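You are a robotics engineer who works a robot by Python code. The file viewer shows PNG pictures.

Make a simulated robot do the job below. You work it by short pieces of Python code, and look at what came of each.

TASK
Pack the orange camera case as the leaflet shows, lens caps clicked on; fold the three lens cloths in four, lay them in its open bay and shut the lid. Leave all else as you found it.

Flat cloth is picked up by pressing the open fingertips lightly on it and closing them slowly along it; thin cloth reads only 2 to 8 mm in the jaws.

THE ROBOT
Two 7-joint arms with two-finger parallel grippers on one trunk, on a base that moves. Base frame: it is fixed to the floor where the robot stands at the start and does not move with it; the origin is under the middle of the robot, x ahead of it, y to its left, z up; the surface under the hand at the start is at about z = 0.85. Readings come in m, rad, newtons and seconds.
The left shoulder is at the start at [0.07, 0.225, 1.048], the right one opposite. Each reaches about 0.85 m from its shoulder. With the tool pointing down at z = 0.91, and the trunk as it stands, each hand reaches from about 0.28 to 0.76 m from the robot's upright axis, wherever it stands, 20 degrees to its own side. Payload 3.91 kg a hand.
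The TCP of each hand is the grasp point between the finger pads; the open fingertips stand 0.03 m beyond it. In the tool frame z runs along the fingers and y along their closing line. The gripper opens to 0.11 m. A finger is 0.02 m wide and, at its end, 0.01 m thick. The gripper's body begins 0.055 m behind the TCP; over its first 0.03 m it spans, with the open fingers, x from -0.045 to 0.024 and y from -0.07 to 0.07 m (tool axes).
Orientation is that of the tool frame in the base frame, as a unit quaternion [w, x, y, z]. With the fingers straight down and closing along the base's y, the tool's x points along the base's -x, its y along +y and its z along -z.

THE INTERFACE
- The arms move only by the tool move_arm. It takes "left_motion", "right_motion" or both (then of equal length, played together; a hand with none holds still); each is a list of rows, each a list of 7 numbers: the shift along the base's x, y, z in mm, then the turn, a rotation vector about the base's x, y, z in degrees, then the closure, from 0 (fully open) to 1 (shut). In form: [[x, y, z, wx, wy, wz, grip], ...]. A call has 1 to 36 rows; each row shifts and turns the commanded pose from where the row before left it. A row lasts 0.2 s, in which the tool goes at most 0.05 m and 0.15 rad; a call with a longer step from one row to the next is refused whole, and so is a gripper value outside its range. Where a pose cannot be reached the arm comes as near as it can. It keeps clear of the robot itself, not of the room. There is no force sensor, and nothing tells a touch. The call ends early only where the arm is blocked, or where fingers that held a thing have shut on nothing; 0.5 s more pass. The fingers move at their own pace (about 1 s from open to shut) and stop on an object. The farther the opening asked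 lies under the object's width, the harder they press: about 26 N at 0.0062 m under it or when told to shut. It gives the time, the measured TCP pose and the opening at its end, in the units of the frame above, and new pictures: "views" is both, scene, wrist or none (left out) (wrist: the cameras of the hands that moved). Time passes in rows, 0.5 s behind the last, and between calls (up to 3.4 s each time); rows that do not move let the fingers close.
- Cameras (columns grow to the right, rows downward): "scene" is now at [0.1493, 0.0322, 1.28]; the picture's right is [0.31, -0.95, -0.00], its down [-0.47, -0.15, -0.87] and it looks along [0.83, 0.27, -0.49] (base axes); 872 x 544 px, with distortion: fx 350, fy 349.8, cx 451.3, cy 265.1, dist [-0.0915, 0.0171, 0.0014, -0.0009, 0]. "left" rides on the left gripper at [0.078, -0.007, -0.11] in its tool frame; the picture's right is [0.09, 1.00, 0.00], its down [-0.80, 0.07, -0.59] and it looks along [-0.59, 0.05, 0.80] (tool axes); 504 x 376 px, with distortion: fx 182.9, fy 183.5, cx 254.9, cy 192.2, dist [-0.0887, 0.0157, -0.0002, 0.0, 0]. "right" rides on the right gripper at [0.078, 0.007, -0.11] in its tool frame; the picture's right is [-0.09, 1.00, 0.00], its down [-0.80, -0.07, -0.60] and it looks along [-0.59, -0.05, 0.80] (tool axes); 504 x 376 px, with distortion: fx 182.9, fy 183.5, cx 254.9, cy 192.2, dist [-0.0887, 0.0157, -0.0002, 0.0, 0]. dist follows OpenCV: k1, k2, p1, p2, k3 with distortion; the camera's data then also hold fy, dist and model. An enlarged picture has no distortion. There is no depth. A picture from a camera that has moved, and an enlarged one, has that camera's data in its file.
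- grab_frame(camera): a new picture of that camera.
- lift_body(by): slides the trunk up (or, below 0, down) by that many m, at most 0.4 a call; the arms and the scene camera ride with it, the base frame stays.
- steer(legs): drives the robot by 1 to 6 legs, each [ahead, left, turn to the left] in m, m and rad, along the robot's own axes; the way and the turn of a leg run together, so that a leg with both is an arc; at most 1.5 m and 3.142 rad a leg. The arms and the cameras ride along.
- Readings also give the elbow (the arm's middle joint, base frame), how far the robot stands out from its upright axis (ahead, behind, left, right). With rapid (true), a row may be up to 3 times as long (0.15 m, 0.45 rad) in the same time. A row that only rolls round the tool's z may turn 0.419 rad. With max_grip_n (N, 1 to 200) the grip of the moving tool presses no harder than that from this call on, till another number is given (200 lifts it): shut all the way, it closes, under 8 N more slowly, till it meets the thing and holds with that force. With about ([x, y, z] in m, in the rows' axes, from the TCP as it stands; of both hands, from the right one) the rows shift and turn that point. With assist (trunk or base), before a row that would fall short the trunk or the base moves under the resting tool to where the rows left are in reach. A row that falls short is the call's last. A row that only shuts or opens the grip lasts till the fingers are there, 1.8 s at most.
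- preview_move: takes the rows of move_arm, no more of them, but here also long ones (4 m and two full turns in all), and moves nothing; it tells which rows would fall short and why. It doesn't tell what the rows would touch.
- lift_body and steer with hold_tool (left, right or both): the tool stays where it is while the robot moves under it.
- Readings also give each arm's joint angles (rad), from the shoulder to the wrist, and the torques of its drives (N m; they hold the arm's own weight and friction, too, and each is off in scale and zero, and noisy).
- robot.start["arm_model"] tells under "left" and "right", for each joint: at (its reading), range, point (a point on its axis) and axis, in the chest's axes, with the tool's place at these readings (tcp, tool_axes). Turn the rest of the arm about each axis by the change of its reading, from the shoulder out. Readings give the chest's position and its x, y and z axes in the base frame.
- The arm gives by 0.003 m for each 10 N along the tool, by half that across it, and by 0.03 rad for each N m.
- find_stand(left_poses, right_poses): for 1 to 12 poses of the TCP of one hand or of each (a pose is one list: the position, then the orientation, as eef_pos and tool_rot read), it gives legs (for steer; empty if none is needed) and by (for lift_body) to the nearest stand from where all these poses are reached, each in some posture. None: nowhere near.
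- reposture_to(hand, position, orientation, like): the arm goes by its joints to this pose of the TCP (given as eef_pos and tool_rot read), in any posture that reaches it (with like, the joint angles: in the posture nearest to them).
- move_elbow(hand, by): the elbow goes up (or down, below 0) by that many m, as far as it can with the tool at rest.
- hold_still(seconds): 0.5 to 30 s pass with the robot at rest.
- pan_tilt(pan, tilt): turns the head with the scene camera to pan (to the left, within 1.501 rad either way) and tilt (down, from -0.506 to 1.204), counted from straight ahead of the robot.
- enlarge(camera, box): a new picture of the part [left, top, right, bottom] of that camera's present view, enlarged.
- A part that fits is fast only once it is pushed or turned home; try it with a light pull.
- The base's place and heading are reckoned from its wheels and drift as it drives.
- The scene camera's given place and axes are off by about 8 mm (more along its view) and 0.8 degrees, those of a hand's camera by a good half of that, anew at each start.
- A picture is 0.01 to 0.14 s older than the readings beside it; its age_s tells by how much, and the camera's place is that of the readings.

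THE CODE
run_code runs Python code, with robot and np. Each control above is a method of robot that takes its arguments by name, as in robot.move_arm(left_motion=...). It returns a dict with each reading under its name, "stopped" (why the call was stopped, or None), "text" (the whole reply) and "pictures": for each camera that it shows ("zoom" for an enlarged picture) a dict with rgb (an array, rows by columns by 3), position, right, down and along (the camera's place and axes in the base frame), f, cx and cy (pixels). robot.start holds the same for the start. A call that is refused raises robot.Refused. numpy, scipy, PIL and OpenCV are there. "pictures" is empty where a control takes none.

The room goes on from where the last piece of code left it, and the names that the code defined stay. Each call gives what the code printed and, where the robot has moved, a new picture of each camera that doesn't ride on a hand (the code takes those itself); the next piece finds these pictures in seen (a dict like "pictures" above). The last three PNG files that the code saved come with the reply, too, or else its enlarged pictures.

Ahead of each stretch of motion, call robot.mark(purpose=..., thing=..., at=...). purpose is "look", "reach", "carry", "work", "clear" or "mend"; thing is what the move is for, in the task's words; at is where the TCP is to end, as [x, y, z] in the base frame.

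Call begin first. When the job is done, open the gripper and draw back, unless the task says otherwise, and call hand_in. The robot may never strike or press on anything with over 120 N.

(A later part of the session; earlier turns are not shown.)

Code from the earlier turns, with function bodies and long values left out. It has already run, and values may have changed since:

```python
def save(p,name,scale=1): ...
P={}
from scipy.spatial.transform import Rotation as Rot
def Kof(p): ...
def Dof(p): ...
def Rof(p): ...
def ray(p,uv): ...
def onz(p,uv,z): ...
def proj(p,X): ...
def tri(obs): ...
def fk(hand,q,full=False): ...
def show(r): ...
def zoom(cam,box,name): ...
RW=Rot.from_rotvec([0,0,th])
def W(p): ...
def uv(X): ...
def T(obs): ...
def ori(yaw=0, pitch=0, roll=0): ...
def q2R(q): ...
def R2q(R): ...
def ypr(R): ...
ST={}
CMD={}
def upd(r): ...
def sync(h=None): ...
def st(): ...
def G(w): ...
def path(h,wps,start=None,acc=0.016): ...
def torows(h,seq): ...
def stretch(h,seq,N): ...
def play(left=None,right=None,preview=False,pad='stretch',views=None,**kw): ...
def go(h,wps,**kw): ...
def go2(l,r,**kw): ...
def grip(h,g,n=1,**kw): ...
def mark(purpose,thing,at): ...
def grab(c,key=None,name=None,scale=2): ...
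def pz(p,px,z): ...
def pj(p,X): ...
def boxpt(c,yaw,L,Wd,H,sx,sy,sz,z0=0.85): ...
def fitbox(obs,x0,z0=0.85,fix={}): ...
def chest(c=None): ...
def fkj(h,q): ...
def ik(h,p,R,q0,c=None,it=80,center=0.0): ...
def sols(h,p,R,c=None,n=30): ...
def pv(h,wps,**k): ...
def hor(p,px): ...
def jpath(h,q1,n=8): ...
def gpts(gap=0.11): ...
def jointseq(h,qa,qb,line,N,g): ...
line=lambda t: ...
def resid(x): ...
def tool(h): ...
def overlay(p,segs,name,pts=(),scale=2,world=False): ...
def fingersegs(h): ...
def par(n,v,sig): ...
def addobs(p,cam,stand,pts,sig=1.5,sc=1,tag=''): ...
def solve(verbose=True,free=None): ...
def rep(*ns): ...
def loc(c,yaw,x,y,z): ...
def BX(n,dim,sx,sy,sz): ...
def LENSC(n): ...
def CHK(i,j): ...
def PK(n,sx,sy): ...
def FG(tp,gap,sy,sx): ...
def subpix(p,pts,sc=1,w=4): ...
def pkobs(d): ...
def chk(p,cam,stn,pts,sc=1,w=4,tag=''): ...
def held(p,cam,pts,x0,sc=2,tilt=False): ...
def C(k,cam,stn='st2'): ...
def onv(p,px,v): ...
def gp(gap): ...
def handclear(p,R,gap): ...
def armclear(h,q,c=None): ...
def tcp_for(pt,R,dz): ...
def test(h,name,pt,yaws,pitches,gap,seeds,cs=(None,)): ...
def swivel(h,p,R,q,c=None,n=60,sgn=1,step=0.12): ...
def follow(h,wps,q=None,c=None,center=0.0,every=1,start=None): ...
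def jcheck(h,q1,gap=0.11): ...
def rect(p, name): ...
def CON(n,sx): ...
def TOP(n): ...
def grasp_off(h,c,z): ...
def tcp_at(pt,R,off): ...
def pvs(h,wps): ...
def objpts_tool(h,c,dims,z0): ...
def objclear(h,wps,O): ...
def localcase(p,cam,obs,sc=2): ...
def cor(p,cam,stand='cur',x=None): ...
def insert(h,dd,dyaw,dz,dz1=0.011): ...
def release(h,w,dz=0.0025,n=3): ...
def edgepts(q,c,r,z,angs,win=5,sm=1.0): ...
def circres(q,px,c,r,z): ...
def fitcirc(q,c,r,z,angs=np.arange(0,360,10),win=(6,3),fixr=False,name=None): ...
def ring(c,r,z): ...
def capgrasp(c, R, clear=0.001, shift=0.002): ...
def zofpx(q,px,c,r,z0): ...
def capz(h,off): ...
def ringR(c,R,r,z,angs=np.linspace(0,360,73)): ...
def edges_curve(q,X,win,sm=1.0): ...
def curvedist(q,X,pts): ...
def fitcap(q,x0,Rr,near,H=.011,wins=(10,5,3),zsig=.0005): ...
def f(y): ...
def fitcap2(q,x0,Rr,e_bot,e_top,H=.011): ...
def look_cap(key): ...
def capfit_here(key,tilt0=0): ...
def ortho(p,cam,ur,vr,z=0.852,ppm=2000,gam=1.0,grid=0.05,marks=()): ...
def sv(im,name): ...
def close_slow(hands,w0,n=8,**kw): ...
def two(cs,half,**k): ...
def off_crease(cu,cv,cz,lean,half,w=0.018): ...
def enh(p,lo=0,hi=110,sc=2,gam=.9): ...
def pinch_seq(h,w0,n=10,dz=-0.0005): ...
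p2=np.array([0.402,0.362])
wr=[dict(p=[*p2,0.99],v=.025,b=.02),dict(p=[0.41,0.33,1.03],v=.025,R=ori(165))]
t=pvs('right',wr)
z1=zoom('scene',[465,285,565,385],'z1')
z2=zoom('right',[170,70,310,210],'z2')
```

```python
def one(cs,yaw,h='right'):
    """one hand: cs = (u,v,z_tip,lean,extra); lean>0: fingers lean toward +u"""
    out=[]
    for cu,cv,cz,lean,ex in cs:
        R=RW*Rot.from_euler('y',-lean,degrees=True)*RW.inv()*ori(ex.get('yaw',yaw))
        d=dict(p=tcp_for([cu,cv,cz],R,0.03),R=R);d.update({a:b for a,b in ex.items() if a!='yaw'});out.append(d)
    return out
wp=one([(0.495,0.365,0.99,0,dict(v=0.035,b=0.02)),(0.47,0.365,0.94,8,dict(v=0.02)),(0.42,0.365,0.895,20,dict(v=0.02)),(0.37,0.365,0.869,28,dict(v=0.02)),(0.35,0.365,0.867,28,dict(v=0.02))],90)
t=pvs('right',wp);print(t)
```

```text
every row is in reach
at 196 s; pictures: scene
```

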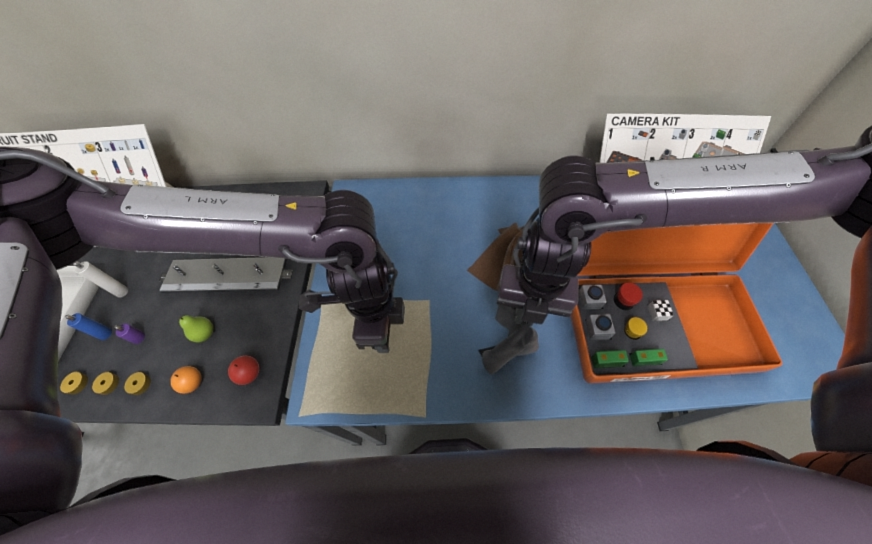

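```python
mark('work','black lens cloth',wp[-1]['p'])
go('right',wp)
st()
z1=zoom('scene',[440,260,580,400],'z1');pr=grab('right','c1r');pl=grab('left','c1l')
sv(enh(z1,0,150,1),'z1');sv(enh(pr,0,120,2),'z2');sv(enh(pl,0,150,2),'z3')
```

```text
left [0.4097 0.5788 0.9904] ypr [-92.7  -0.4   0.1] gap 0.0467 err mm [-0.3 -1.2  0.4] q [1.543, 0.545, -1.974, 1.979, -1.197, -0.194, 1.36] elbow [0.37 0.84 1.36]
right [0.3357 0.3638 0.894 ] ypr [ 89.9   0.2 -28. ] gap 0.0023 err mm [-0.2 -1.2  0.5] q [1.204, 0.543, -2.271, 2.096, -0.689, -1.173, 1.258] elbow [0.35 0.11 1.27]
t 201.9 stopped None chest [0.044  0.4756 1.3781]
at 202 s; pictures: scene, z1.png, z2.png, z3.png
```

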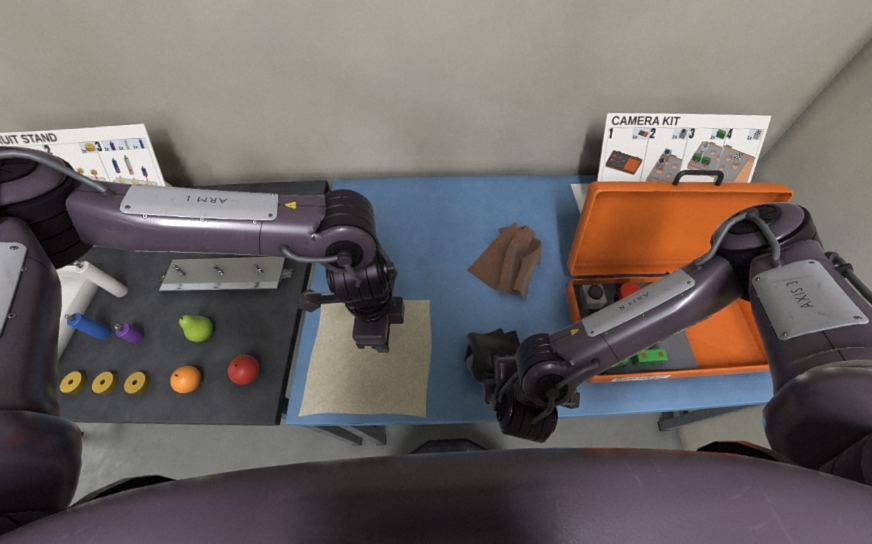

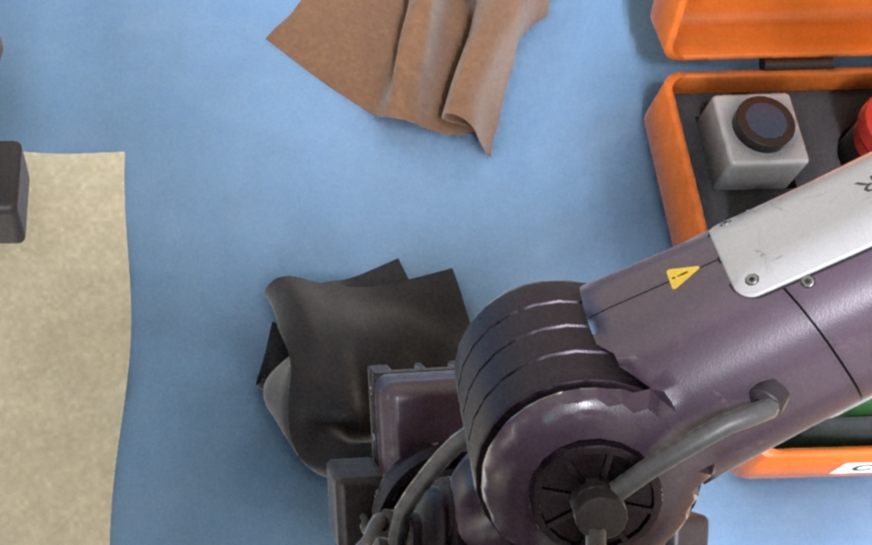

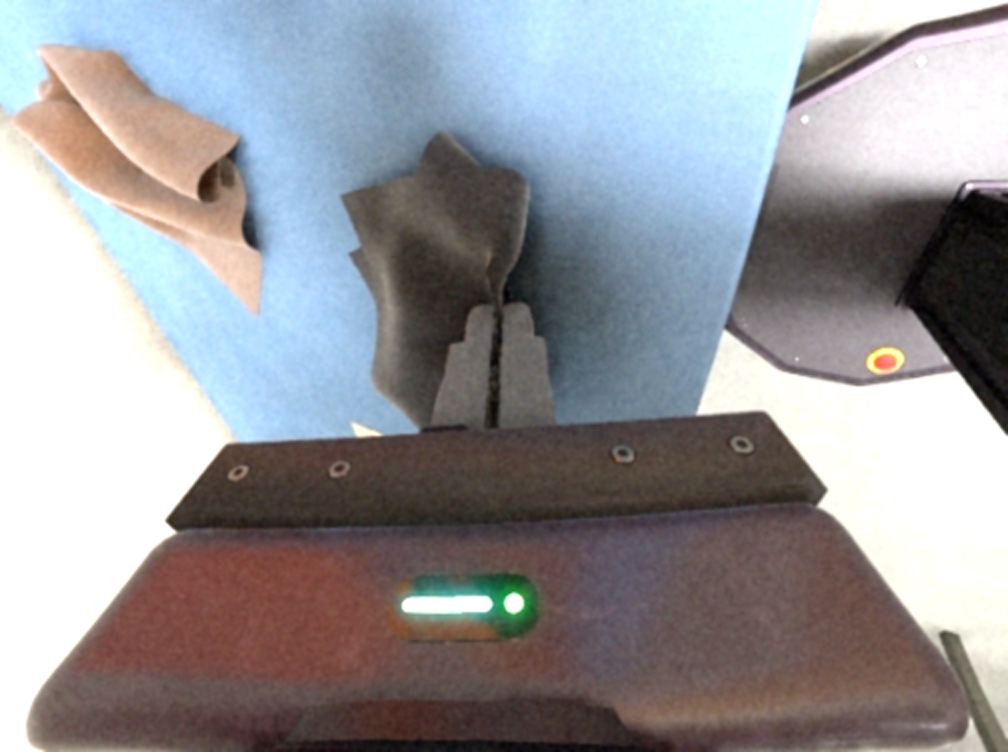

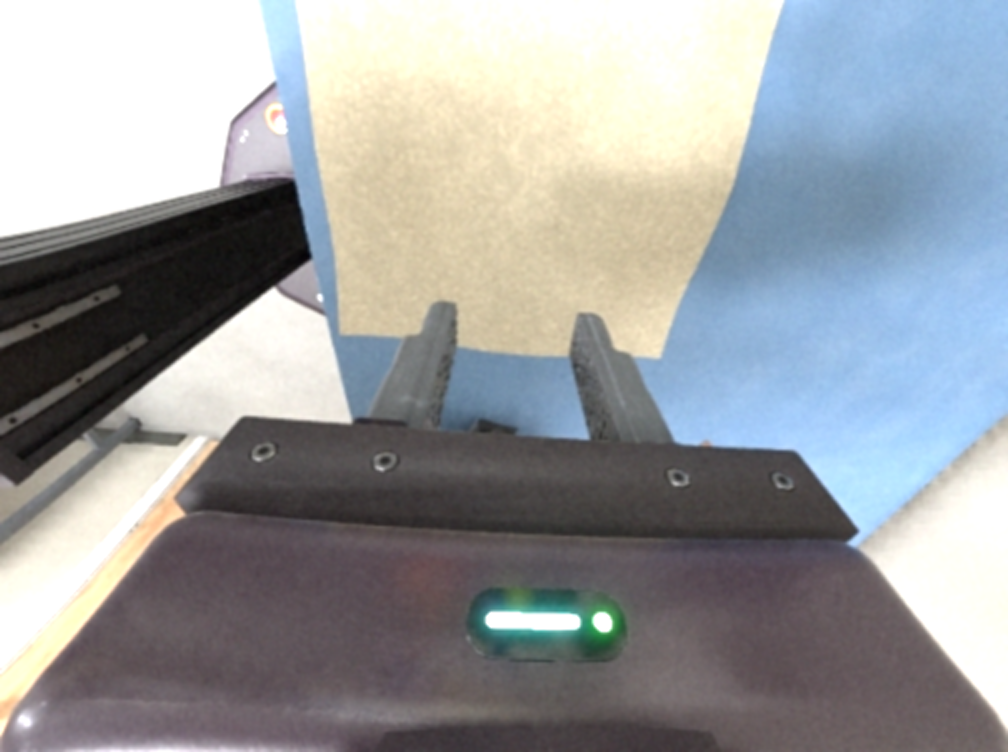

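```python
R=CMD['right'][1];c=uv(CMD['right'][0])
mark('clear','black lens cloth',[0.36,0.30,0.99])
play(right=[(W(c),R,G(0.018))]*3)
go('right',[dict(d=[-0.025,0,0.03],v=0.02),dict(p=[0.37,0.29,0.985],R=ori(90),g=G(0.04))])
st()
z1=zoom('scene',[440,290,560,410],'z1');pr=grab('right','c2r');p=grab('scene','c2')
sv(enh(z1,0,130,1),'z1');sv(enh(pr,0,120,2),'z2');sv(ortho(p,'scene',(0.27,0.57),(0.22,0.52),z=0.858,ppm=2600,gam=0.6),'z3')
```

```text
left [0.4096 0.5782 0.9905] ypr [-92.7  -0.4   0.1] gap 0.0467 err mm [-0.4 -1.8  0.5] q [1.541, 0.543, -1.976, 1.979, -1.196, -0.195, 1.36] elbow [0.37 0.84 1.36]
right [0.3701 0.2883 0.9859] ypr [90.1  0.3 -0.1] gap 0.0384 err mm [ 0.1 -1.7  0.9] q [1.3, 0.942, -1.765, 2.161, -1.302, -0.361, 1.183] elbow [0.29 0.02 1.32]
t 205.4 stopped None chest [0.0441 0.4747 1.379 ]
at 205 s; pictures: scene, z1.png, z2.png, z3.png
```

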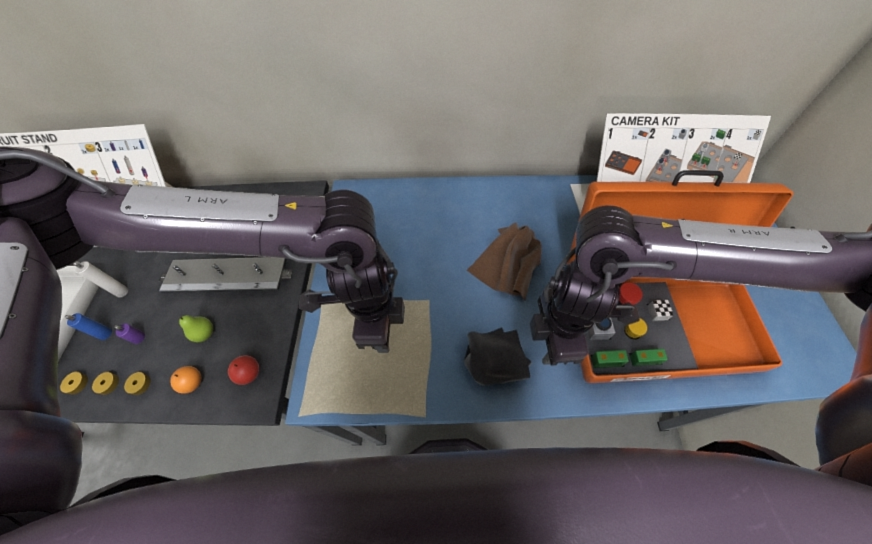

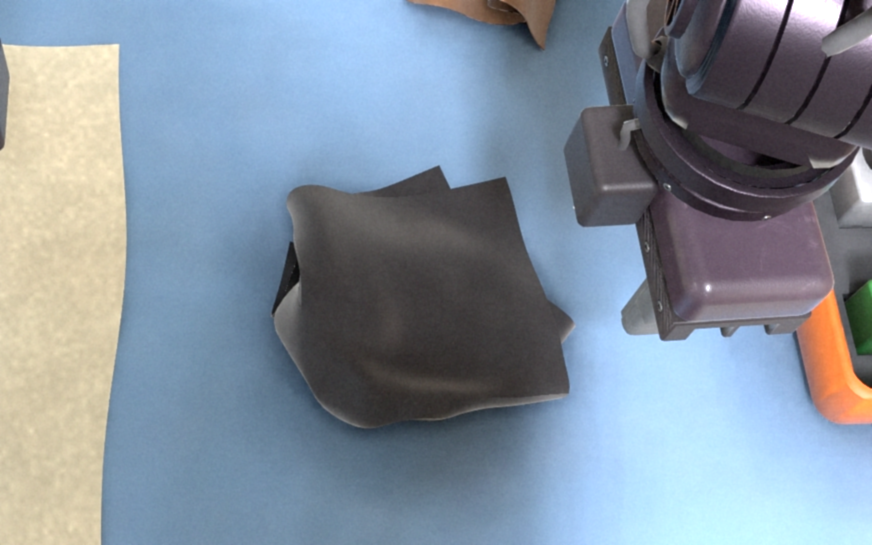

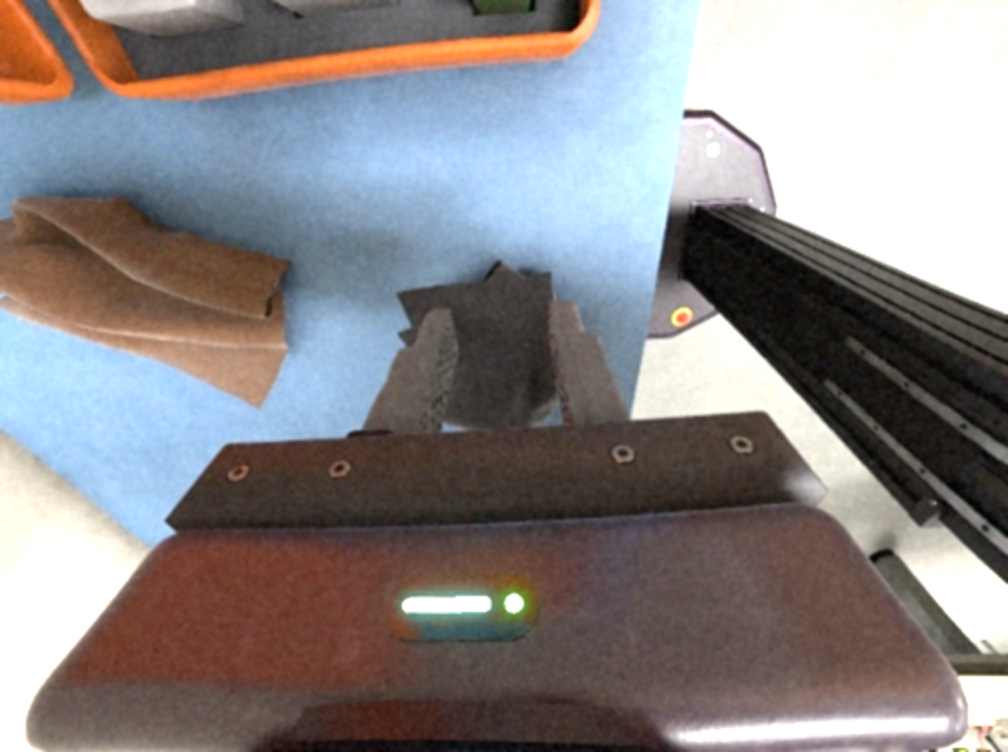

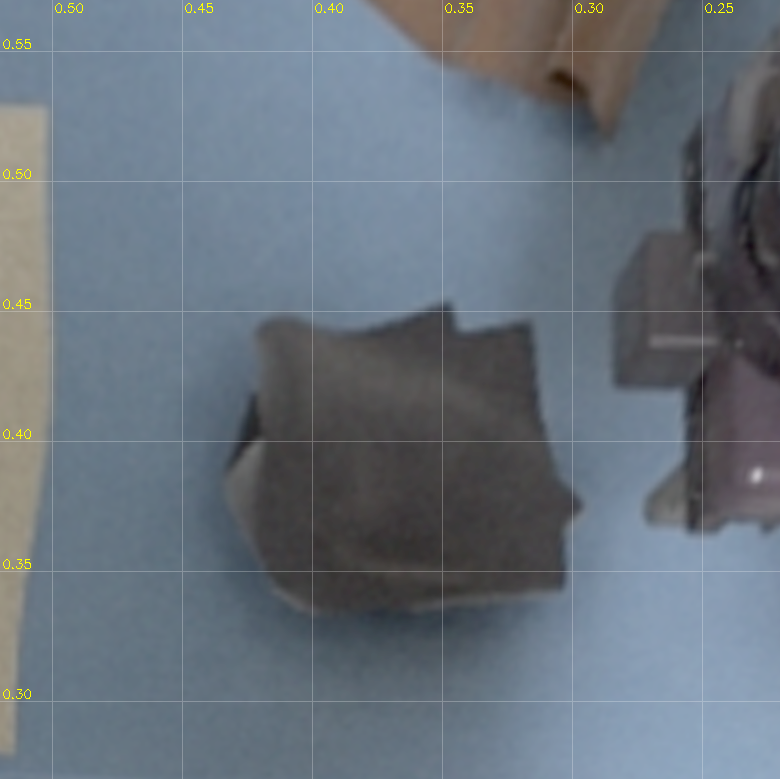

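```python
am=robot.start['arm_model']
for h in ('left','right'):
    j=am[h]['joints'] if 'joints' in am[h] else am[h]
    try: print(h,[np.round(x['range'],2).tolist() for x in j])
    except Exception as e: print(am[h])
p=P['c2'];sv(ortho(p,'scene',(0.25,0.6),(0.45,0.8),z=0.852,ppm=2400,gam=0.9,marks=[(0.541,0.749),(0.531,0.502),(0.291,0.763),(0.280,0.515)]),'z3')
```

```text
{'at': [2.39843, -0.23928, 1.93138, 1.62403, 1.409, 0.78959, -2.86845], 'range': [[-1.15192, 2.96706], [-0.40143, 2.56563], [-2.56563, 2.56563], [0.03491, 2.51327], [-1.46608, 1.46608], [-2.00713, 2.00713], [-3.00197, 3.00197]], 'point': [[0.0664, 0.1541, 0.0006], [0.0664, 0.2241, 0.0006], [0.1253, 0.2027, 0.0652], [0.271, 0.171, 0.2144], [0.3913, 0.4295, 0.1969], [0.4429, 0.4153, 0.1443], [0.4431, 0.4154, 0.0893]], 'axis': [[0.0, -1.0, -0.0009], [-0.7387, -0.0006, 0.6741], [-0.6549, 0.2377, -0.7174], [-0.6348, 0.3421, 0.6928], [-0.6757, 0.189, -0.7125], [0.2676, 0.9635, 0.0018], [-0.0038, -0.0008, 1.0]], 'slides': [False, False, False, False, False, False, False], 'tcp': [0.4436, 0.4155, -0.0457], 'tool_axes': [[-1.0, -0.0023, -0.0038], [-0.0023, 1.0, 0.0008], [0.0038, 0.0008, -1.0]]}
{'at': [2.8393, 0.22742, -2.18376, 1.50814, 1.4118, 1.95215, -0.81838], 'range': [[-1.15192, 2.96706], [-0.40143, 2.56563], [-2.56563, 2.56563], [0.03491, 2.51327], [-1.46608, 1.46608], [-2.00713, 2.00713], [-3.00197, 3.00197]], 'point': [[0.0664, -0.1559, 0.0003], [0.0664, -0.2259, 0.0002], [0.0922, -0.2463, 0.084], [0.1645, -0.2778, 0.2796], [0.3464, -0.0607, 0.3169], [0.2987, -0.0099, 0.3448], [0.2991, -0.0097, 0.2898]], 'axis': [[0.0, -1.0, -0.0009], [0.9557, 0.0003, -0.2944], [0.2868, -0.2262, 0.9309], [-0.7435, 0.5602, 0.3652], [0.2485, -0.2756, 0.9286], [-0.7308, -0.6826, -0.007], [0.006, 0.0039, -1.0]], 'slides':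 [False, False, False, False, False, False, False], 'tcp': [0.2999, -0.0092, 0.1548], 'tool_axes': [[-1.0, 0.001, -0.006], [0.001, 1.0, 0.0039], [0.006, 0.0039, -1.0]]}
at 205 s; pictures: z3.png
```

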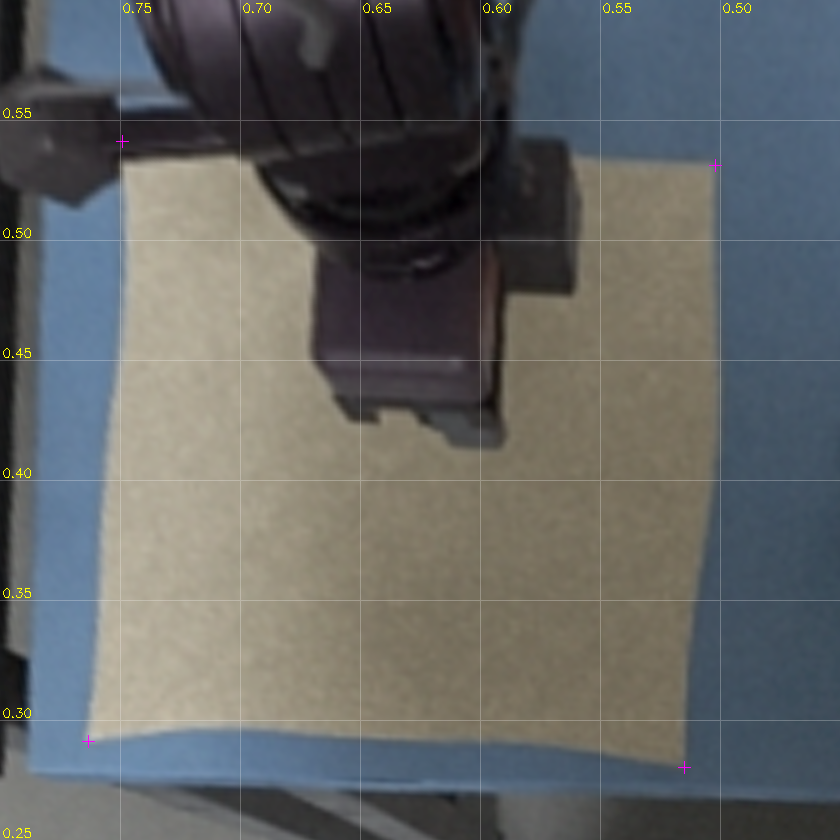

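```python
def tw(c,z,th,hs,lean=0,out=0,**ex):
    """both hands: tips' centre c (u,v), tip height z, line angle th (deg, 0: along v), half spacing hs, lean of the fingers forward, outward lean of the bodies"""
    t=np.radians(th);e=np.array([-np.sin(t),np.cos(t)]);res=[]
    for sgn in(1,-1):
        R=RW*Rot.from_euler('z',th,degrees=True)*Rot.from_euler('y',-lean,degrees=True)*Rot.from_euler('x',-sgn*out,degrees=True)*RW.inv()*ori(-90*sgn)
        tip=np.array([*(np.array(c)+sgn*hs*e),z]);d=dict(p=tcp_for(tip,R,0.03),R=R);d.update(ex);res.append(d)
    return res
def LR(ws): return [w[0] for w in ws],[w[1] for w in ws]
def fw(th): t=np.radians(th);return np.array([np.cos(t),np.sin(t)])
def pv2(ws):
    L,Rr=LR(ws);sl,sr=path('left',L),path('right',Rr);N=max(len(sl),len(sr));sl=stretch('left',sl,N);sr=stretch('right',sr,N)
    k=int(np.ceil(N/36));idx=list(range(k-1,N,k))
    if idx[-1]!=N-1: idx=idx[:35]+[N-1]
    r=robot.preview_move(left_motion=torows('left',[sl[i] for i in idx]),right_motion=torows('right',[sr[i] for i in idx]));return r['text'][:420]
def kin2(ws,c=None,q0=None):
    for hi,h in enumerate(('left','right')):
        q=np.array(ST[h+'_joint angles']) if q0 is None else q0[hi]
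        for w in ws:
            q,e,m,el=ik(h,w[hi]['p'],w[hi]['R'],q,c,it=60,center=0.3);cp,cR=chest(c);wr=uv(cp+cR@fkj(h,q)[3][5])
            print(h[0],np.round(w[hi]['p'],3),q.round(2),'e%.3f m%.2f'%(e,m),'el',el.round(2),'wr',wr.round(2))
a=tw((0.4,0.6),0.85,0,0.042,0,12);print((RW.inv()*a[0]['R']).apply([0,0,1]),a[0]['p'],a[1]['p'])
def lay(cc,th,hs,z0=0.8503,lean=28,L=0.105,out=0,slip=0.02,zend=0.016,v=0.02):
    """cc: where the tips end; arc round the point where the hanging ends touch down"""
    f=fw(th);cc=np.array(cc);e=cc+f*(L+slip)
    return [tw(e+f*0.005,z0+L+0.012,th,hs,0,out,v=0.035,b=0.015),tw(e-f*0.014,z0+L-0.015,th,hs,lean*0.25,out,v=v),tw(e-f*0.062,z0+0.047,th,hs,lean*0.7,out,v=v),tw(cc+f*0.01,z0+zend+0.001,th,hs,lean,out,v=v),tw(cc,z0+zend,th,hs,lean,out,v=v)]
cB=np.array([0.4115,0.632])
for th1,sc in((55,(0.45,0.61)),(45,(0.45,0.61)),(-35,(0.44,0.60))):
    th2=th1-90 if th1>0 else th1+90;sc=np.array(sc)
    ws=[tw(cB,0.90,-2.4,0.098),tw(cB,0.85,-2.4,0.098),tw(cB,0.97,-2.4,0.098)]+lay(sc-fw(th1)*0.045,th1,0.098)
    ws2=[tw(sc-fw(th1)*0.06,0.93,th1,0.098,10),tw(sc,0.92,(th1+th2)/2,0.08,0,6),tw(sc,0.90,th2,0.042,0,12),tw(sc,0.853,th2,0.042,0,12),tw(sc,0.99,th2,0.042,0,12),tw((0.42,0.5),1.05,0,0.042,0,12)]
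    print(th1,pv2(ws));print(th1,pv2(ws+ws2))
```

```text
[ 0.     -0.2079 -0.9781] [0.4    0.6482 0.8793] [0.4    0.5518 0.8793]
55 right hand would fall short: row 19, 20, 21 (row 19: joint 2 at its end (1 is at the shoulder); short by 0.01 m and 0.052 rad; another posture of the arm reaches the last pose; with assist the robot looks for a place from which the rows are in reach)
55 right hand would fall short: row 10, 11 (row 10: the arm would meet the robot's body; short by 0.033 m and 0.175 rad; another posture of the arm reaches the last pose; with assist the robot looks for a place from which the rows are in reach)
45 right hand would fall short: row 18, 19 (row 18: the arm would meet the robot's body; short by 0.009 m and 0.035 rad; another posture of the arm reaches the last pose; with assist the robot looks for a place from which the rows are in reach)
45 right hand would fall short: row 9 (row 9: the arm would meet the robot's body; short by 0.01 m and 0.052 rad; another posture of the arm reaches the last pose; with assist the robot looks for a place from which the rows are in reach)
-35 right hand would fall short: row 25, 26, 27 (row 25: the arm would meet the robot's body; short by 0.007 m and 0.017 rad; another posture of the arm reaches the last pose; with assist the robot looks for a place from which the rows are in reach)
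-35 right hand would fall short: row 13, 14 (row 13: the arm would meet the robot's body; short by 0.036 m and 0.052 rad; another posture of the arm reaches the last pose; with assist the robot looks for a place from which the rows are in reach)
at 205 s; pictures: scene
```

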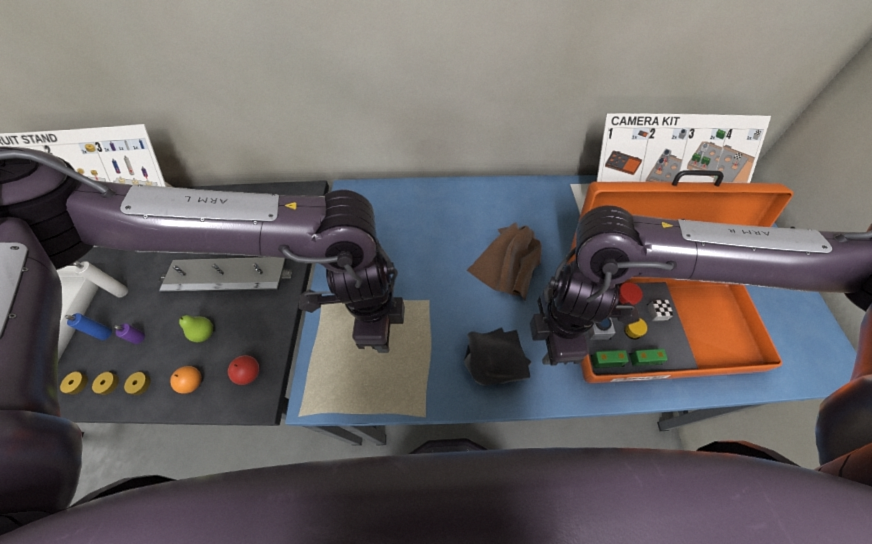

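```python
def seqs(th1,sc,lean=28):
    th2=th1-90 if th1>0 else th1+90;sc=np.array(sc)
    ws=[tw(cB,0.90,-2.4,0.098),tw(cB,0.85,-2.4,0.098),tw(cB+[0.01,-0.015],0.95,-2.4,0.098)]+lay(sc-fw(th1)*0.045,th1,0.098,lean=lean)
    ws2=[tw(sc-fw(th1)*0.06,0.93,th1,0.098,10),tw(sc,0.92,(th1+th2)/2,0.08,0,6),tw(sc,0.90,th2,0.042,0,12),tw(sc,0.853,th2,0.042,0,12),tw(sc,0.99,th2,0.042,0,12),tw((0.42,0.5),1.05,0,0.042,0,12)]
    return ws,ws2
for th1,sc in((45,(0.42,0.57)),(35,(0.42,0.57)),(45,(0.48,0.56)),(-35,(0.45,0.57)),(-45,(0.45,0.57)),(-45,(0.42,0.57)),(-45,(0.48,0.57))):
    ws,ws2=seqs(th1,sc)
    print(th1,sc,pv2(ws)[:150]);print('     ',pv2(ws+ws2)[:150])
ws,ws2=seqs(-45,(0.45,0.57));kin2(ws+ws2)
```

```text
45 (0.42, 0.57) every row is in reach
      every row is in reach
35 (0.42, 0.57) every row is in reach
      every row is in reach
45 (0.48, 0.56) every row is in reach
      every row is in reach
-35 (0.45, 0.57) right hand would fall short: row 26 (row 26: the arm would meet the robot's body; short by 0.012 m and 0.0 rad; another posture of the arm reaches the
      right hand would fall short: row 13 (row 13: the arm would meet the robot's body; short by 0.007 m and 0.0 rad; another posture of the arm reaches the
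-45 (0.45, 0.57) right hand would fall short: row 26, 27, 28 (row 26: the arm would meet the robot's body; short by 0.006 m and 0.017 rad; another posture of the arm r
      right hand would fall short: row 13, 14 (row 13: the arm would meet the robot's body; short by 0.01 m and 0.017 rad; another posture of the arm reache
-45 (0.42, 0.57) right hand would fall short: row 26, 27, 28 (row 26: the arm would meet the robot's body; short by 0.012 m and 0.035 rad; another posture of the arm r
      right hand would fall short: row 13, 14 (row 13: the arm would meet the robot's body; short by 0.02 m and 0.052 rad; another posture of the arm reache
-45 (0.48, 0.57) right hand would fall short: row 27, 28 (row 27: the arm would meet the robot's body; short by 0.017 m and 0.035 rad; the last pose is in reach with t
      right hand would fall short: row 14 (row 14: the arm would meet the robot's body; short by 0.023 m and 0.035 rad; another posture of the arm reaches t
l [0.416 0.73  0.93 ] [ 1.24  1.02 -1.83  1.88 -1.1  -0.32  0.77] e0.000 m0.36 el [0.27 0.94 1.32] wr [0.42 0.73 1.12]
l [0.416 0.73  0.88 ] [ 1.02  0.97 -1.69  1.75 -1.04 -0.39  0.64] e0.000 m0.43 el [0.27 0.94 1.28] wr [0.42 0.73 1.07]
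l [0.426 0.715 0.98 ] [ 1.46  0.99 -1.92  1.97 -1.18 -0.22  0.9 ] e0.000 m0.29 el [0.29 0.94 1.35] wr [0.43 0.71 1.17]
l [0.579 0.579 0.997] [ 1.6   0.3  -2.04  1.29 -1.13  0.15  0.23] e0.000 m0.33 el [0.4  0.77 1.38] wr [0.58 0.58 1.19]
l [0.563 0.595 0.97 ] [ 1.45  0.5  -1.89  1.44 -1.07 -0.08  0.15] e0.000 m0.40 el [0.38 0.83 1.34] wr [0.55 0.61 1.16]
l [0.525 0.634 0.926] [ 1.07  0.84 -1.59  1.67 -0.83 -0.33 -0.15] e0.000 m0.64 el [0.3  0.91 1.28] wr [0.48 0.68 1.1 ]
l [0.485 0.674 0.894] [ 0.73  1.05 -1.42  1.77 -0.53 -0.31 -0.44] e0.000 m0.75 el [0.22 0.95 1.26] wr [0.42 0.74 1.06]
l [0.478 0.681 0.893] [ 0.62  1.07 -1.3   1.78 -0.55 -0.32 -0.49] e0.000 m0.73 el [0.21 0.95 1.25] wr [0.41 0.74 1.06]
l [0.473 0.685 0.96 ] [ 1.15  0.98 -1.59  1.85 -1.08 -0.32 -0.03] e0.000 m0.38 el [0.28 0.94 1.3 ] wr [0.45 0.71 1.15]
l [0.45  0.653 0.95 ] [ 1.31  0.84 -1.81  1.82 -1.1  -0.21  0.92] e0.000 m0.37 el [0.32 0.91 1.32] wr [0.45 0.67 1.14]
l [0.416 0.604 0.929] [ 1.03  0.84 -1.63  1.95 -1.01 -0.54  1.7 ] e0.000 m0.46 el [0.29 0.91 1.27] wr [0.39 0.63 1.12]
l [0.416 0.604 0.882] [ 0.83  0.81 -1.52  1.82 -0.92 -0.6   1.51] e0.000 m0.55 el [0.27 0.9  1.23] wr [0.39 0.63 1.07]
l [0.416 0.604 1.019] [ 1.44  0.86 -1.81  2.15 -1.13 -0.35  1.99] e0.000 m0.34 el [0.32 0.91 1.35] wr [0.39 0.63 1.21]
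l [0.42  0.548 1.079] [ 1.76  0.67 -1.93  2.11 -1.08  0.04  1.42] e0.000 m0.39 el [0.35 0.87 1.42] wr [0.42 0.59 1.27]
r [0.407 0.534 0.93 ] [ 1.37 -0.02 -1.98  1.48 -1.15 -0.17  1.55] e0.000 m0.31 el [0.4  0.27 1.31] wr [0.41 0.53 1.12]
r [0.407 0.534 0.88 ] [ 1.17 -0.01 -1.9   1.32 -1.16 -0.31  1.38] e0.000 m0.31 el [0.38 0.27 1.26] wr [0.41 0.53 1.07]
r [0.417 0.519 0.98 ] [ 1.56  0.02 -2.02  1.62 -1.13 -0.03  1.64] e0.000 m0.34 el [0.41 0.26 1.37] wr [0.42 0.52 1.17]
r [0.441 0.441 0.997] [ 1.62  0.28 -2.02  1.77 -1.13 -0.04  2.26] e0.000 m0.33 el [0.4  0.18 1.38] wr [0.44 0.44 1.19]
r [0.425 0.457 0.97 ] [ 1.56  0.13 -2.06  1.74 -1.18 -0.17  2.38] e0.000 m0.29 el [0.41 0.23 1.37] wr [0.41 0.47 1.16]
r [0.386 0.495 0.926] [ 1.4  -0.19 -2.13  1.56 -1.35 -0.35  2.61] e0.000 m0.12 el [0.4  0.32 1.32] wr [0.34 0.54 1.1 ]
r [0.346 0.535 0.894] [ 1.19 -0.4  -2.19  1.28 -1.47 -0.45  2.72] e0.022 m0.00 el [0.36 0.38 1.27] wr [0.3  0.59 1.05]
r [0.339 0.542 0.893] [ 1.16 -0.4  -2.18  1.26 -1.47 -0.46  2.72] e0.033 m0.00 el [0.35 0.38 1.26] wr [0.3  0.59 1.05]
r [0.335 0.547 0.96 ] [ 1.47 -0.24 -2.04  1.66 -1.3  -0.21  2.7 ] e0.000 m0.16 el [0.4  0.34 1.34] wr [0.31 0.57 1.15]
r [0.45  0.487 0.95 ] [ 1.42  0.22 -1.94  1.59 -1.06 -0.13  1.35] e0.000 m0.40 el [0.4  0.2  1.33] wr [0.45 0.47 1.14]
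r [0.484 0.536 0.929] [ 1.34  0.01 -1.92  1.16 -1.08  0.12  0.39] e0.000 m0.38 el [0.4  0.26 1.3 ] wr [0.51 0.51 1.12]
r [0.484 0.536 0.882] [ 1.19 -0.03 -1.85  0.98 -1.09  0.03  0.23] e0.000 m0.37 el [0.39 0.28 1.26] wr [0.51 0.51 1.07]
r [0.484 0.536 1.019] [ 1.61  0.05 -1.98  1.38 -1.07  0.29  0.58] e0.000 m0.40 el [0.41 0.25 1.38] wr [0.51 0.51 1.21]
r [0.42  0.452 1.079] [ 1.77  0.48 -1.93  2.03 -1.05  0.05  1.54] e0.000 m0.42 el [0.38 0.13 1.43] wr [0.42 0.41 1.27]
at 205 s; pictures: scene
```

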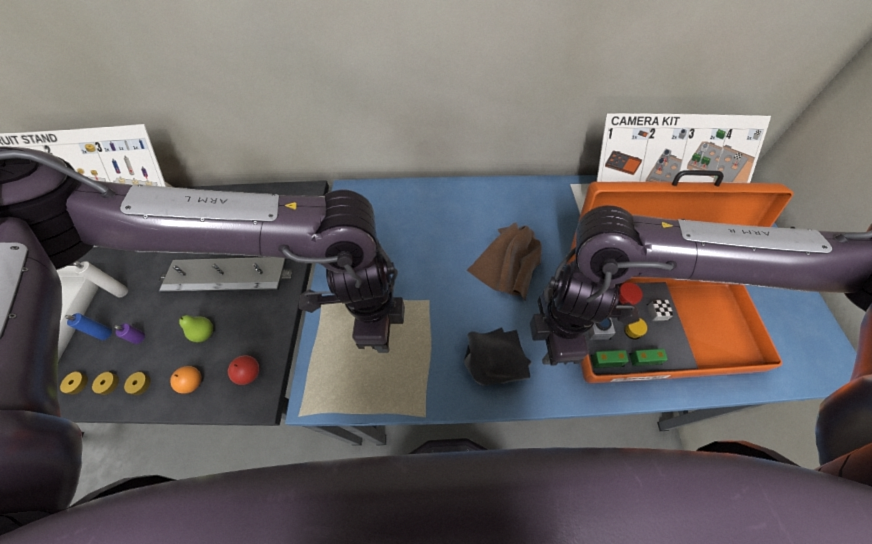

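```python
ws,ws2=seqs(40,(0.435,0.585));print(pv2(ws+ws2)[:150])
w0=0.046
A=[tw(cB+[0,0],0.895,-2.4,0.098,g=G(w0),b=0.03),tw(cB,0.8487,-2.4,0.098,g=G(w0),v=0.012)]
L,Rr=LR(A);Rr=[dict(p=[0.395,0.46,0.975],R=ori(88.5),b=0.06)]+Rr
mark('reach','beige lens cloth',L[-1]['p'])
go2(L,Rr);st()
mark('work','beige lens cloth',L[-1]['p'])
play(left=pinch_seq('left',w0),right=pinch_seq('right',w0));st()
pl=grab('left');pr=grab('right');sv(np.hstack([enh(pl,0,220,1.5),enh(pr,0,220,1.5)]),'z1')
```

```text
every row is in reach
left [0.4158 0.7298 0.8806] ypr [-92.5  -0.2   0. ] gap 0.0456 err mm [ 0.1 -0.1  1.9] q [1.393, 0.874, -2.187, 1.789, -0.848, -0.267, 0.808] elbow [0.31 0.92 1.33]
right [0.4074 0.5339 0.8806] ypr [87.6 -0.1  0.1] gap 0.0456 err mm [-0.  -0.2  1.9] q [1.223, -0.019, -1.97, 1.356, -1.117, -0.26, 1.429] elbow [0.39 0.27 1.27]
t 209.0 stopped None chest [0.0434 0.4772 1.3794]
left [0.4157 0.7296 0.8807] ypr [-92.2  -0.2   0.1] gap 0.0072 err mm [ 0.1 -0.3  2.5] q [1.391, 0.876, -2.183, 1.791, -0.85, -0.269, 0.812] elbow [0.31 0.92 1.33]
right [0.4076 0.5345 0.8806] ypr [87.8  0.3 -0. ] gap 0.0019 err mm [0.2 0.4 2.4] q [1.223, -0.014, -1.969, 1.36, -1.11, -0.262, 1.422] elbow [0.39 0.27 1.27]
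t 219.5 stopped None chest [0.0433 0.4776 1.3794]
at 220 s; pictures: scene, z1.png
```

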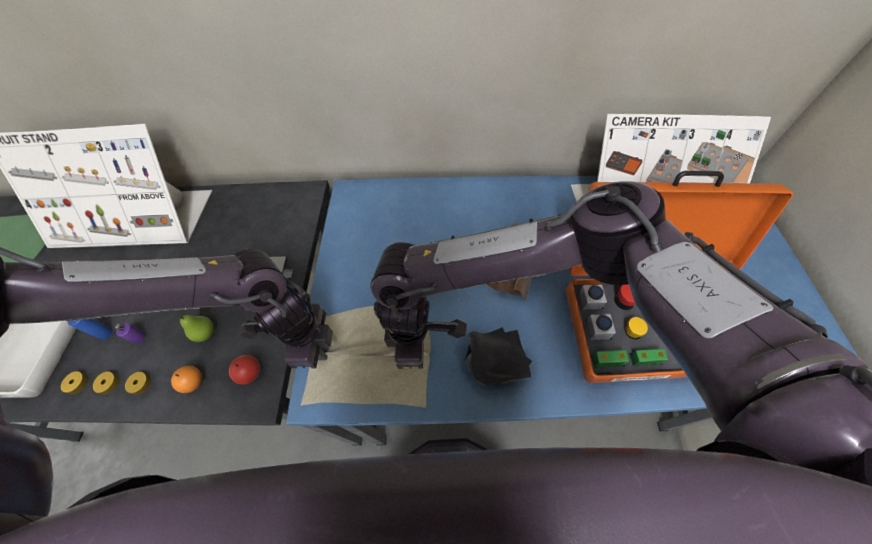

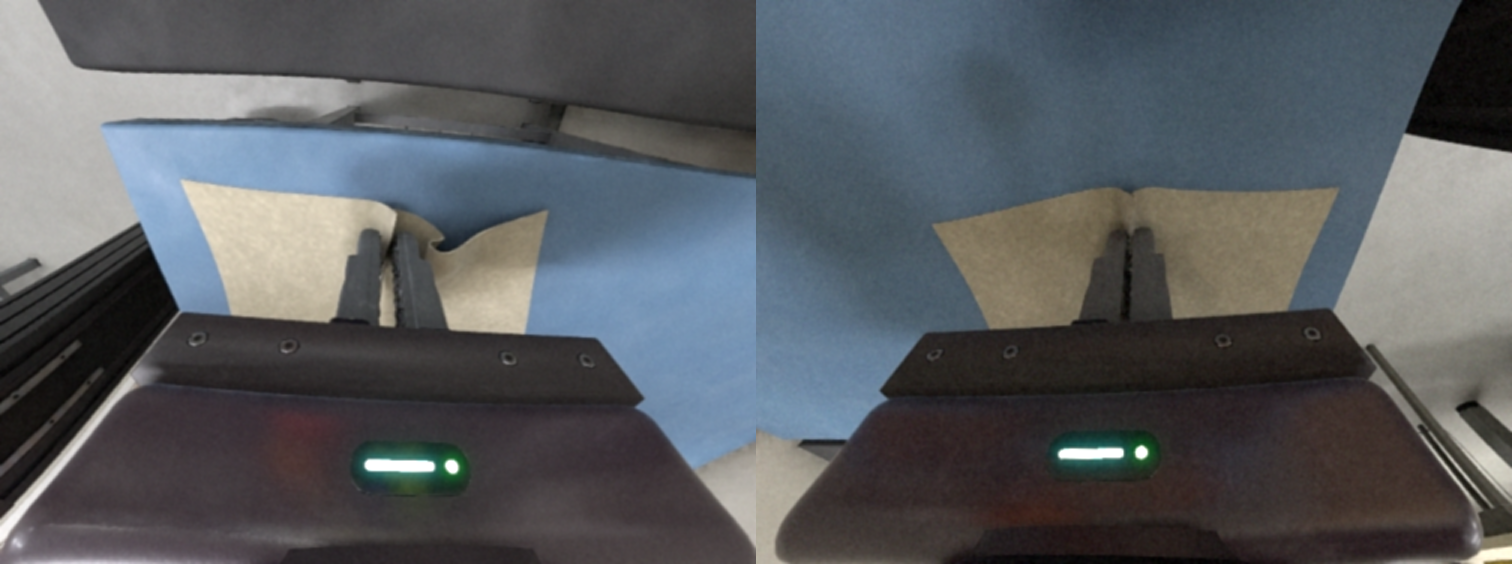

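```python
z1=zoom('left',[200,100,340,220],'z1');z2=zoom('right',[190,100,310,210],'z2');z3=zoom('scene',[285,295,445,420],'z3')
```

```text
at 220 s; pictures: z1.png, z2.png, z3.png
```

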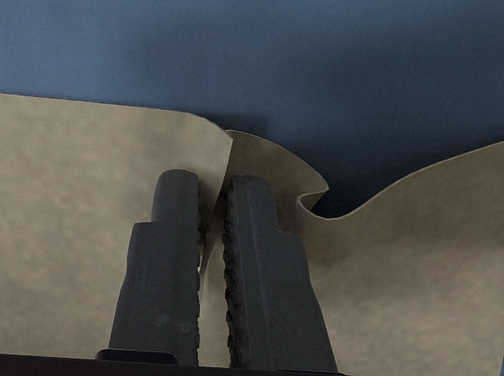

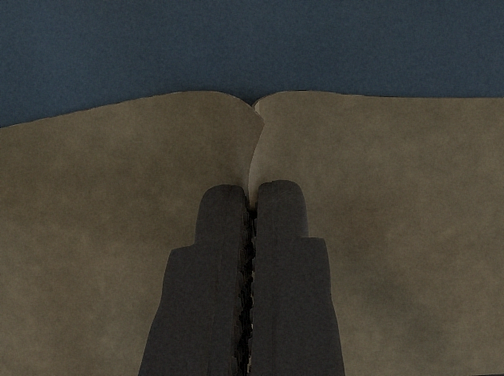

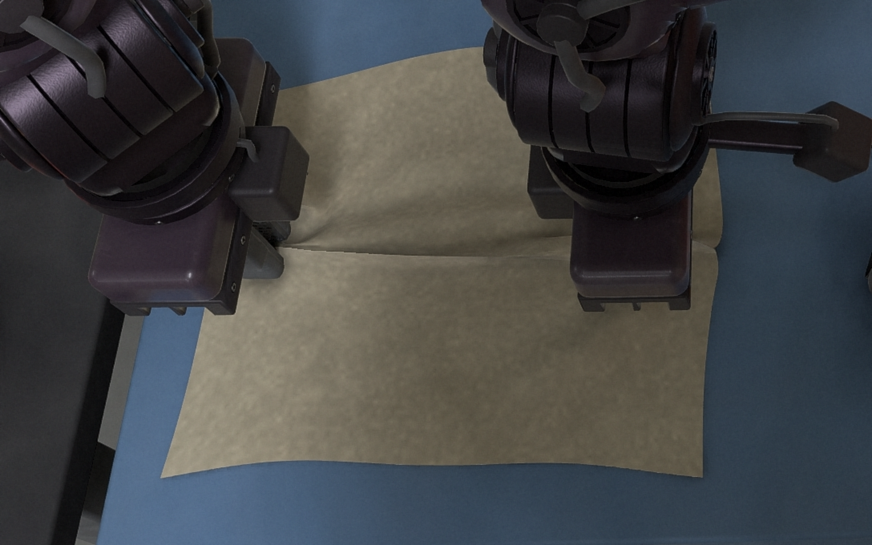

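```python
ql=cor(pl,'left');qr=cor(pr,'right')
for nm,q,px in(('NL',ql,(181/1.5,180/1.5)),('FL',ql,(548/1.5,210/1.5)),('FR',qr,((932-756)/1.5,225/1.5)),('NR',qr,((1339-756)/1.5,187/1.5))): print(nm,np.round(pz(q,px,0.852),4))
sv(np.hstack([ortho(pl,'left',(0.27,0.57),(0.64,0.80),ppm=2400),ortho(pr,'right',(0.27,0.57),(0.46,0.62),ppm=2400,gam=.7)]),'z1')
```

```text
NL [0.3138 0.7624 0.852 ]
FL [0.4978 0.7549 0.852 ]
FR [0.5156 0.5077 0.852 ]
NR [0.3013 0.513  0.852 ]
at 220 s; pictures: z1.png
```

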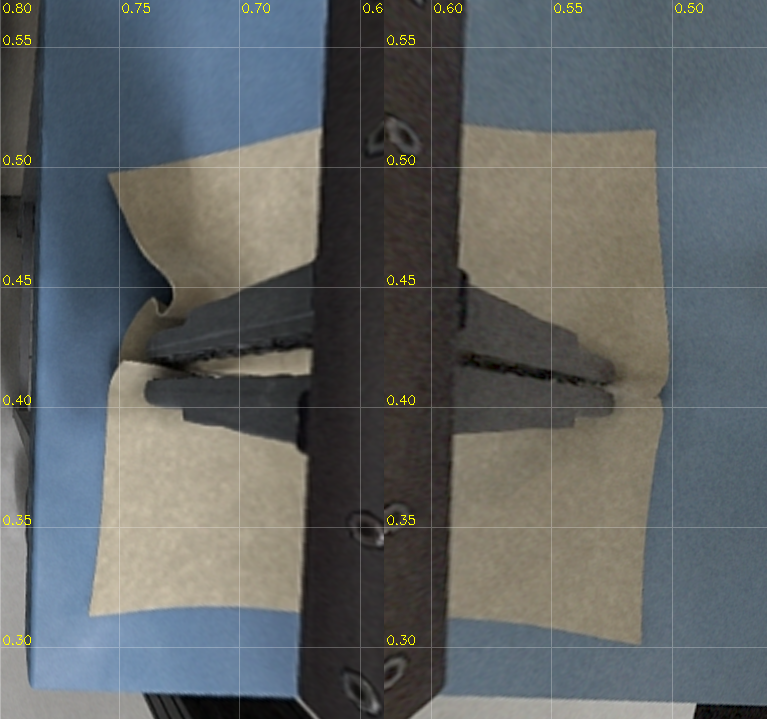

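```python
th1=40;sc=np.array([0.435,0.585]);hs=0.0985
ly=lay(sc-fw(th1)*0.045,th1,hs)
up=[tw(cB+[0.005,-0.003],0.945,0,hs,v=0.03,b=0.03),tw(sc+fw(th1)*0.085,0.978,th1,hs,v=0.035)]
L,Rr=LR(up);mark('work','beige lens cloth',L[-1]['p']);go2(L,Rr);st()
pl=grab('left');pr=grab('right');sv(np.hstack([enh(pl,0,220,1.5),enh(pr,0,220,1.5)]),'z1')
z3=zoom('scene',[310,250,470,380],'z3')
```

```text
left [0.4365 0.7141 1.0087] ypr [-50.3  -0.   -0.3] gap 0.0019 err mm [-0.3 -1.   0.7] q [1.614, 0.976, -1.995, 2.009, -1.206, -0.141, 1.695] elbow [0.29 0.94 1.38]
right [0.5629 0.5623 1.0083] ypr [129.8   0.   -0.1] gap 0.0019 err mm [-0.5 -1.8  0.3] q [1.541, -0.225, -1.986, 0.89, -1.223, 0.225, 0.469] elbow [0.4  0.34 1.36]
t 223.1 stopped None chest [0.0451 0.478  1.3786]
at 224 s; pictures: scene, z1.png, z3.png
```

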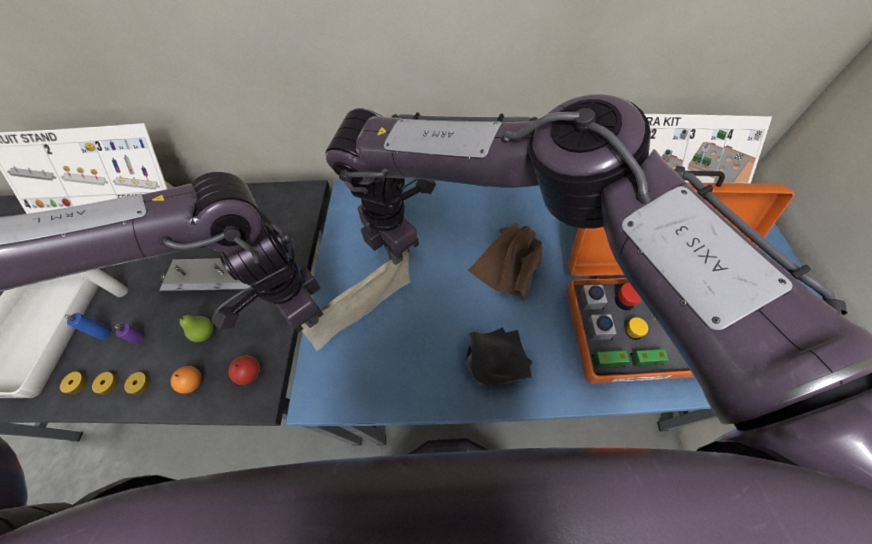

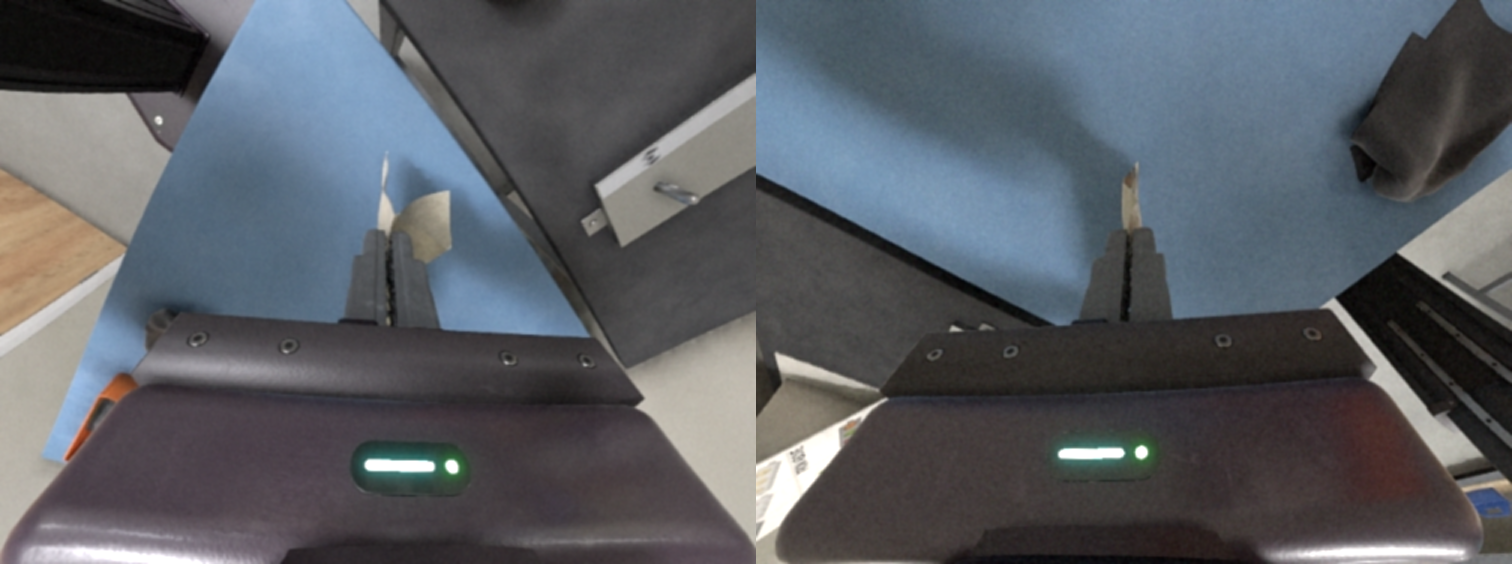

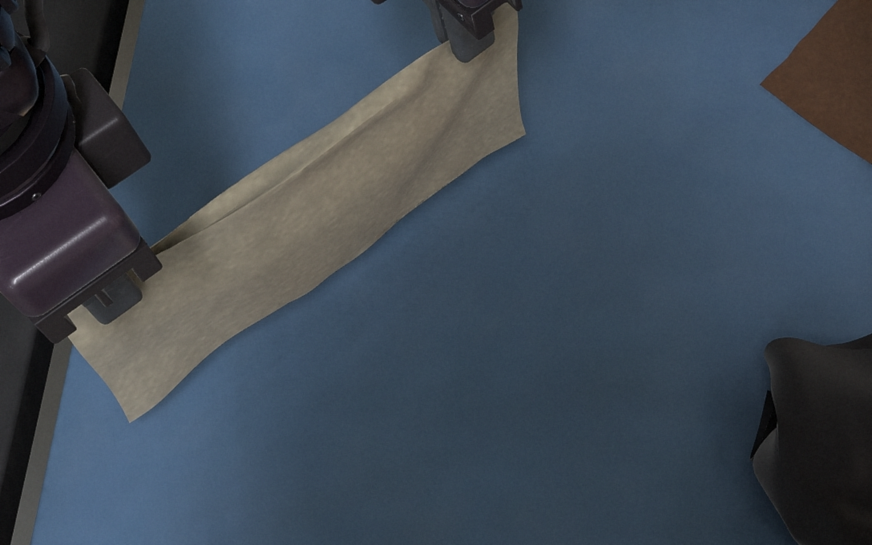

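```python
z1=zoom('left',[215,85,325,195],'z1');z2=zoom('right',[200,85,300,185],'z2')
```

```text
at 224 s; pictures: z1.png, z2.png
```

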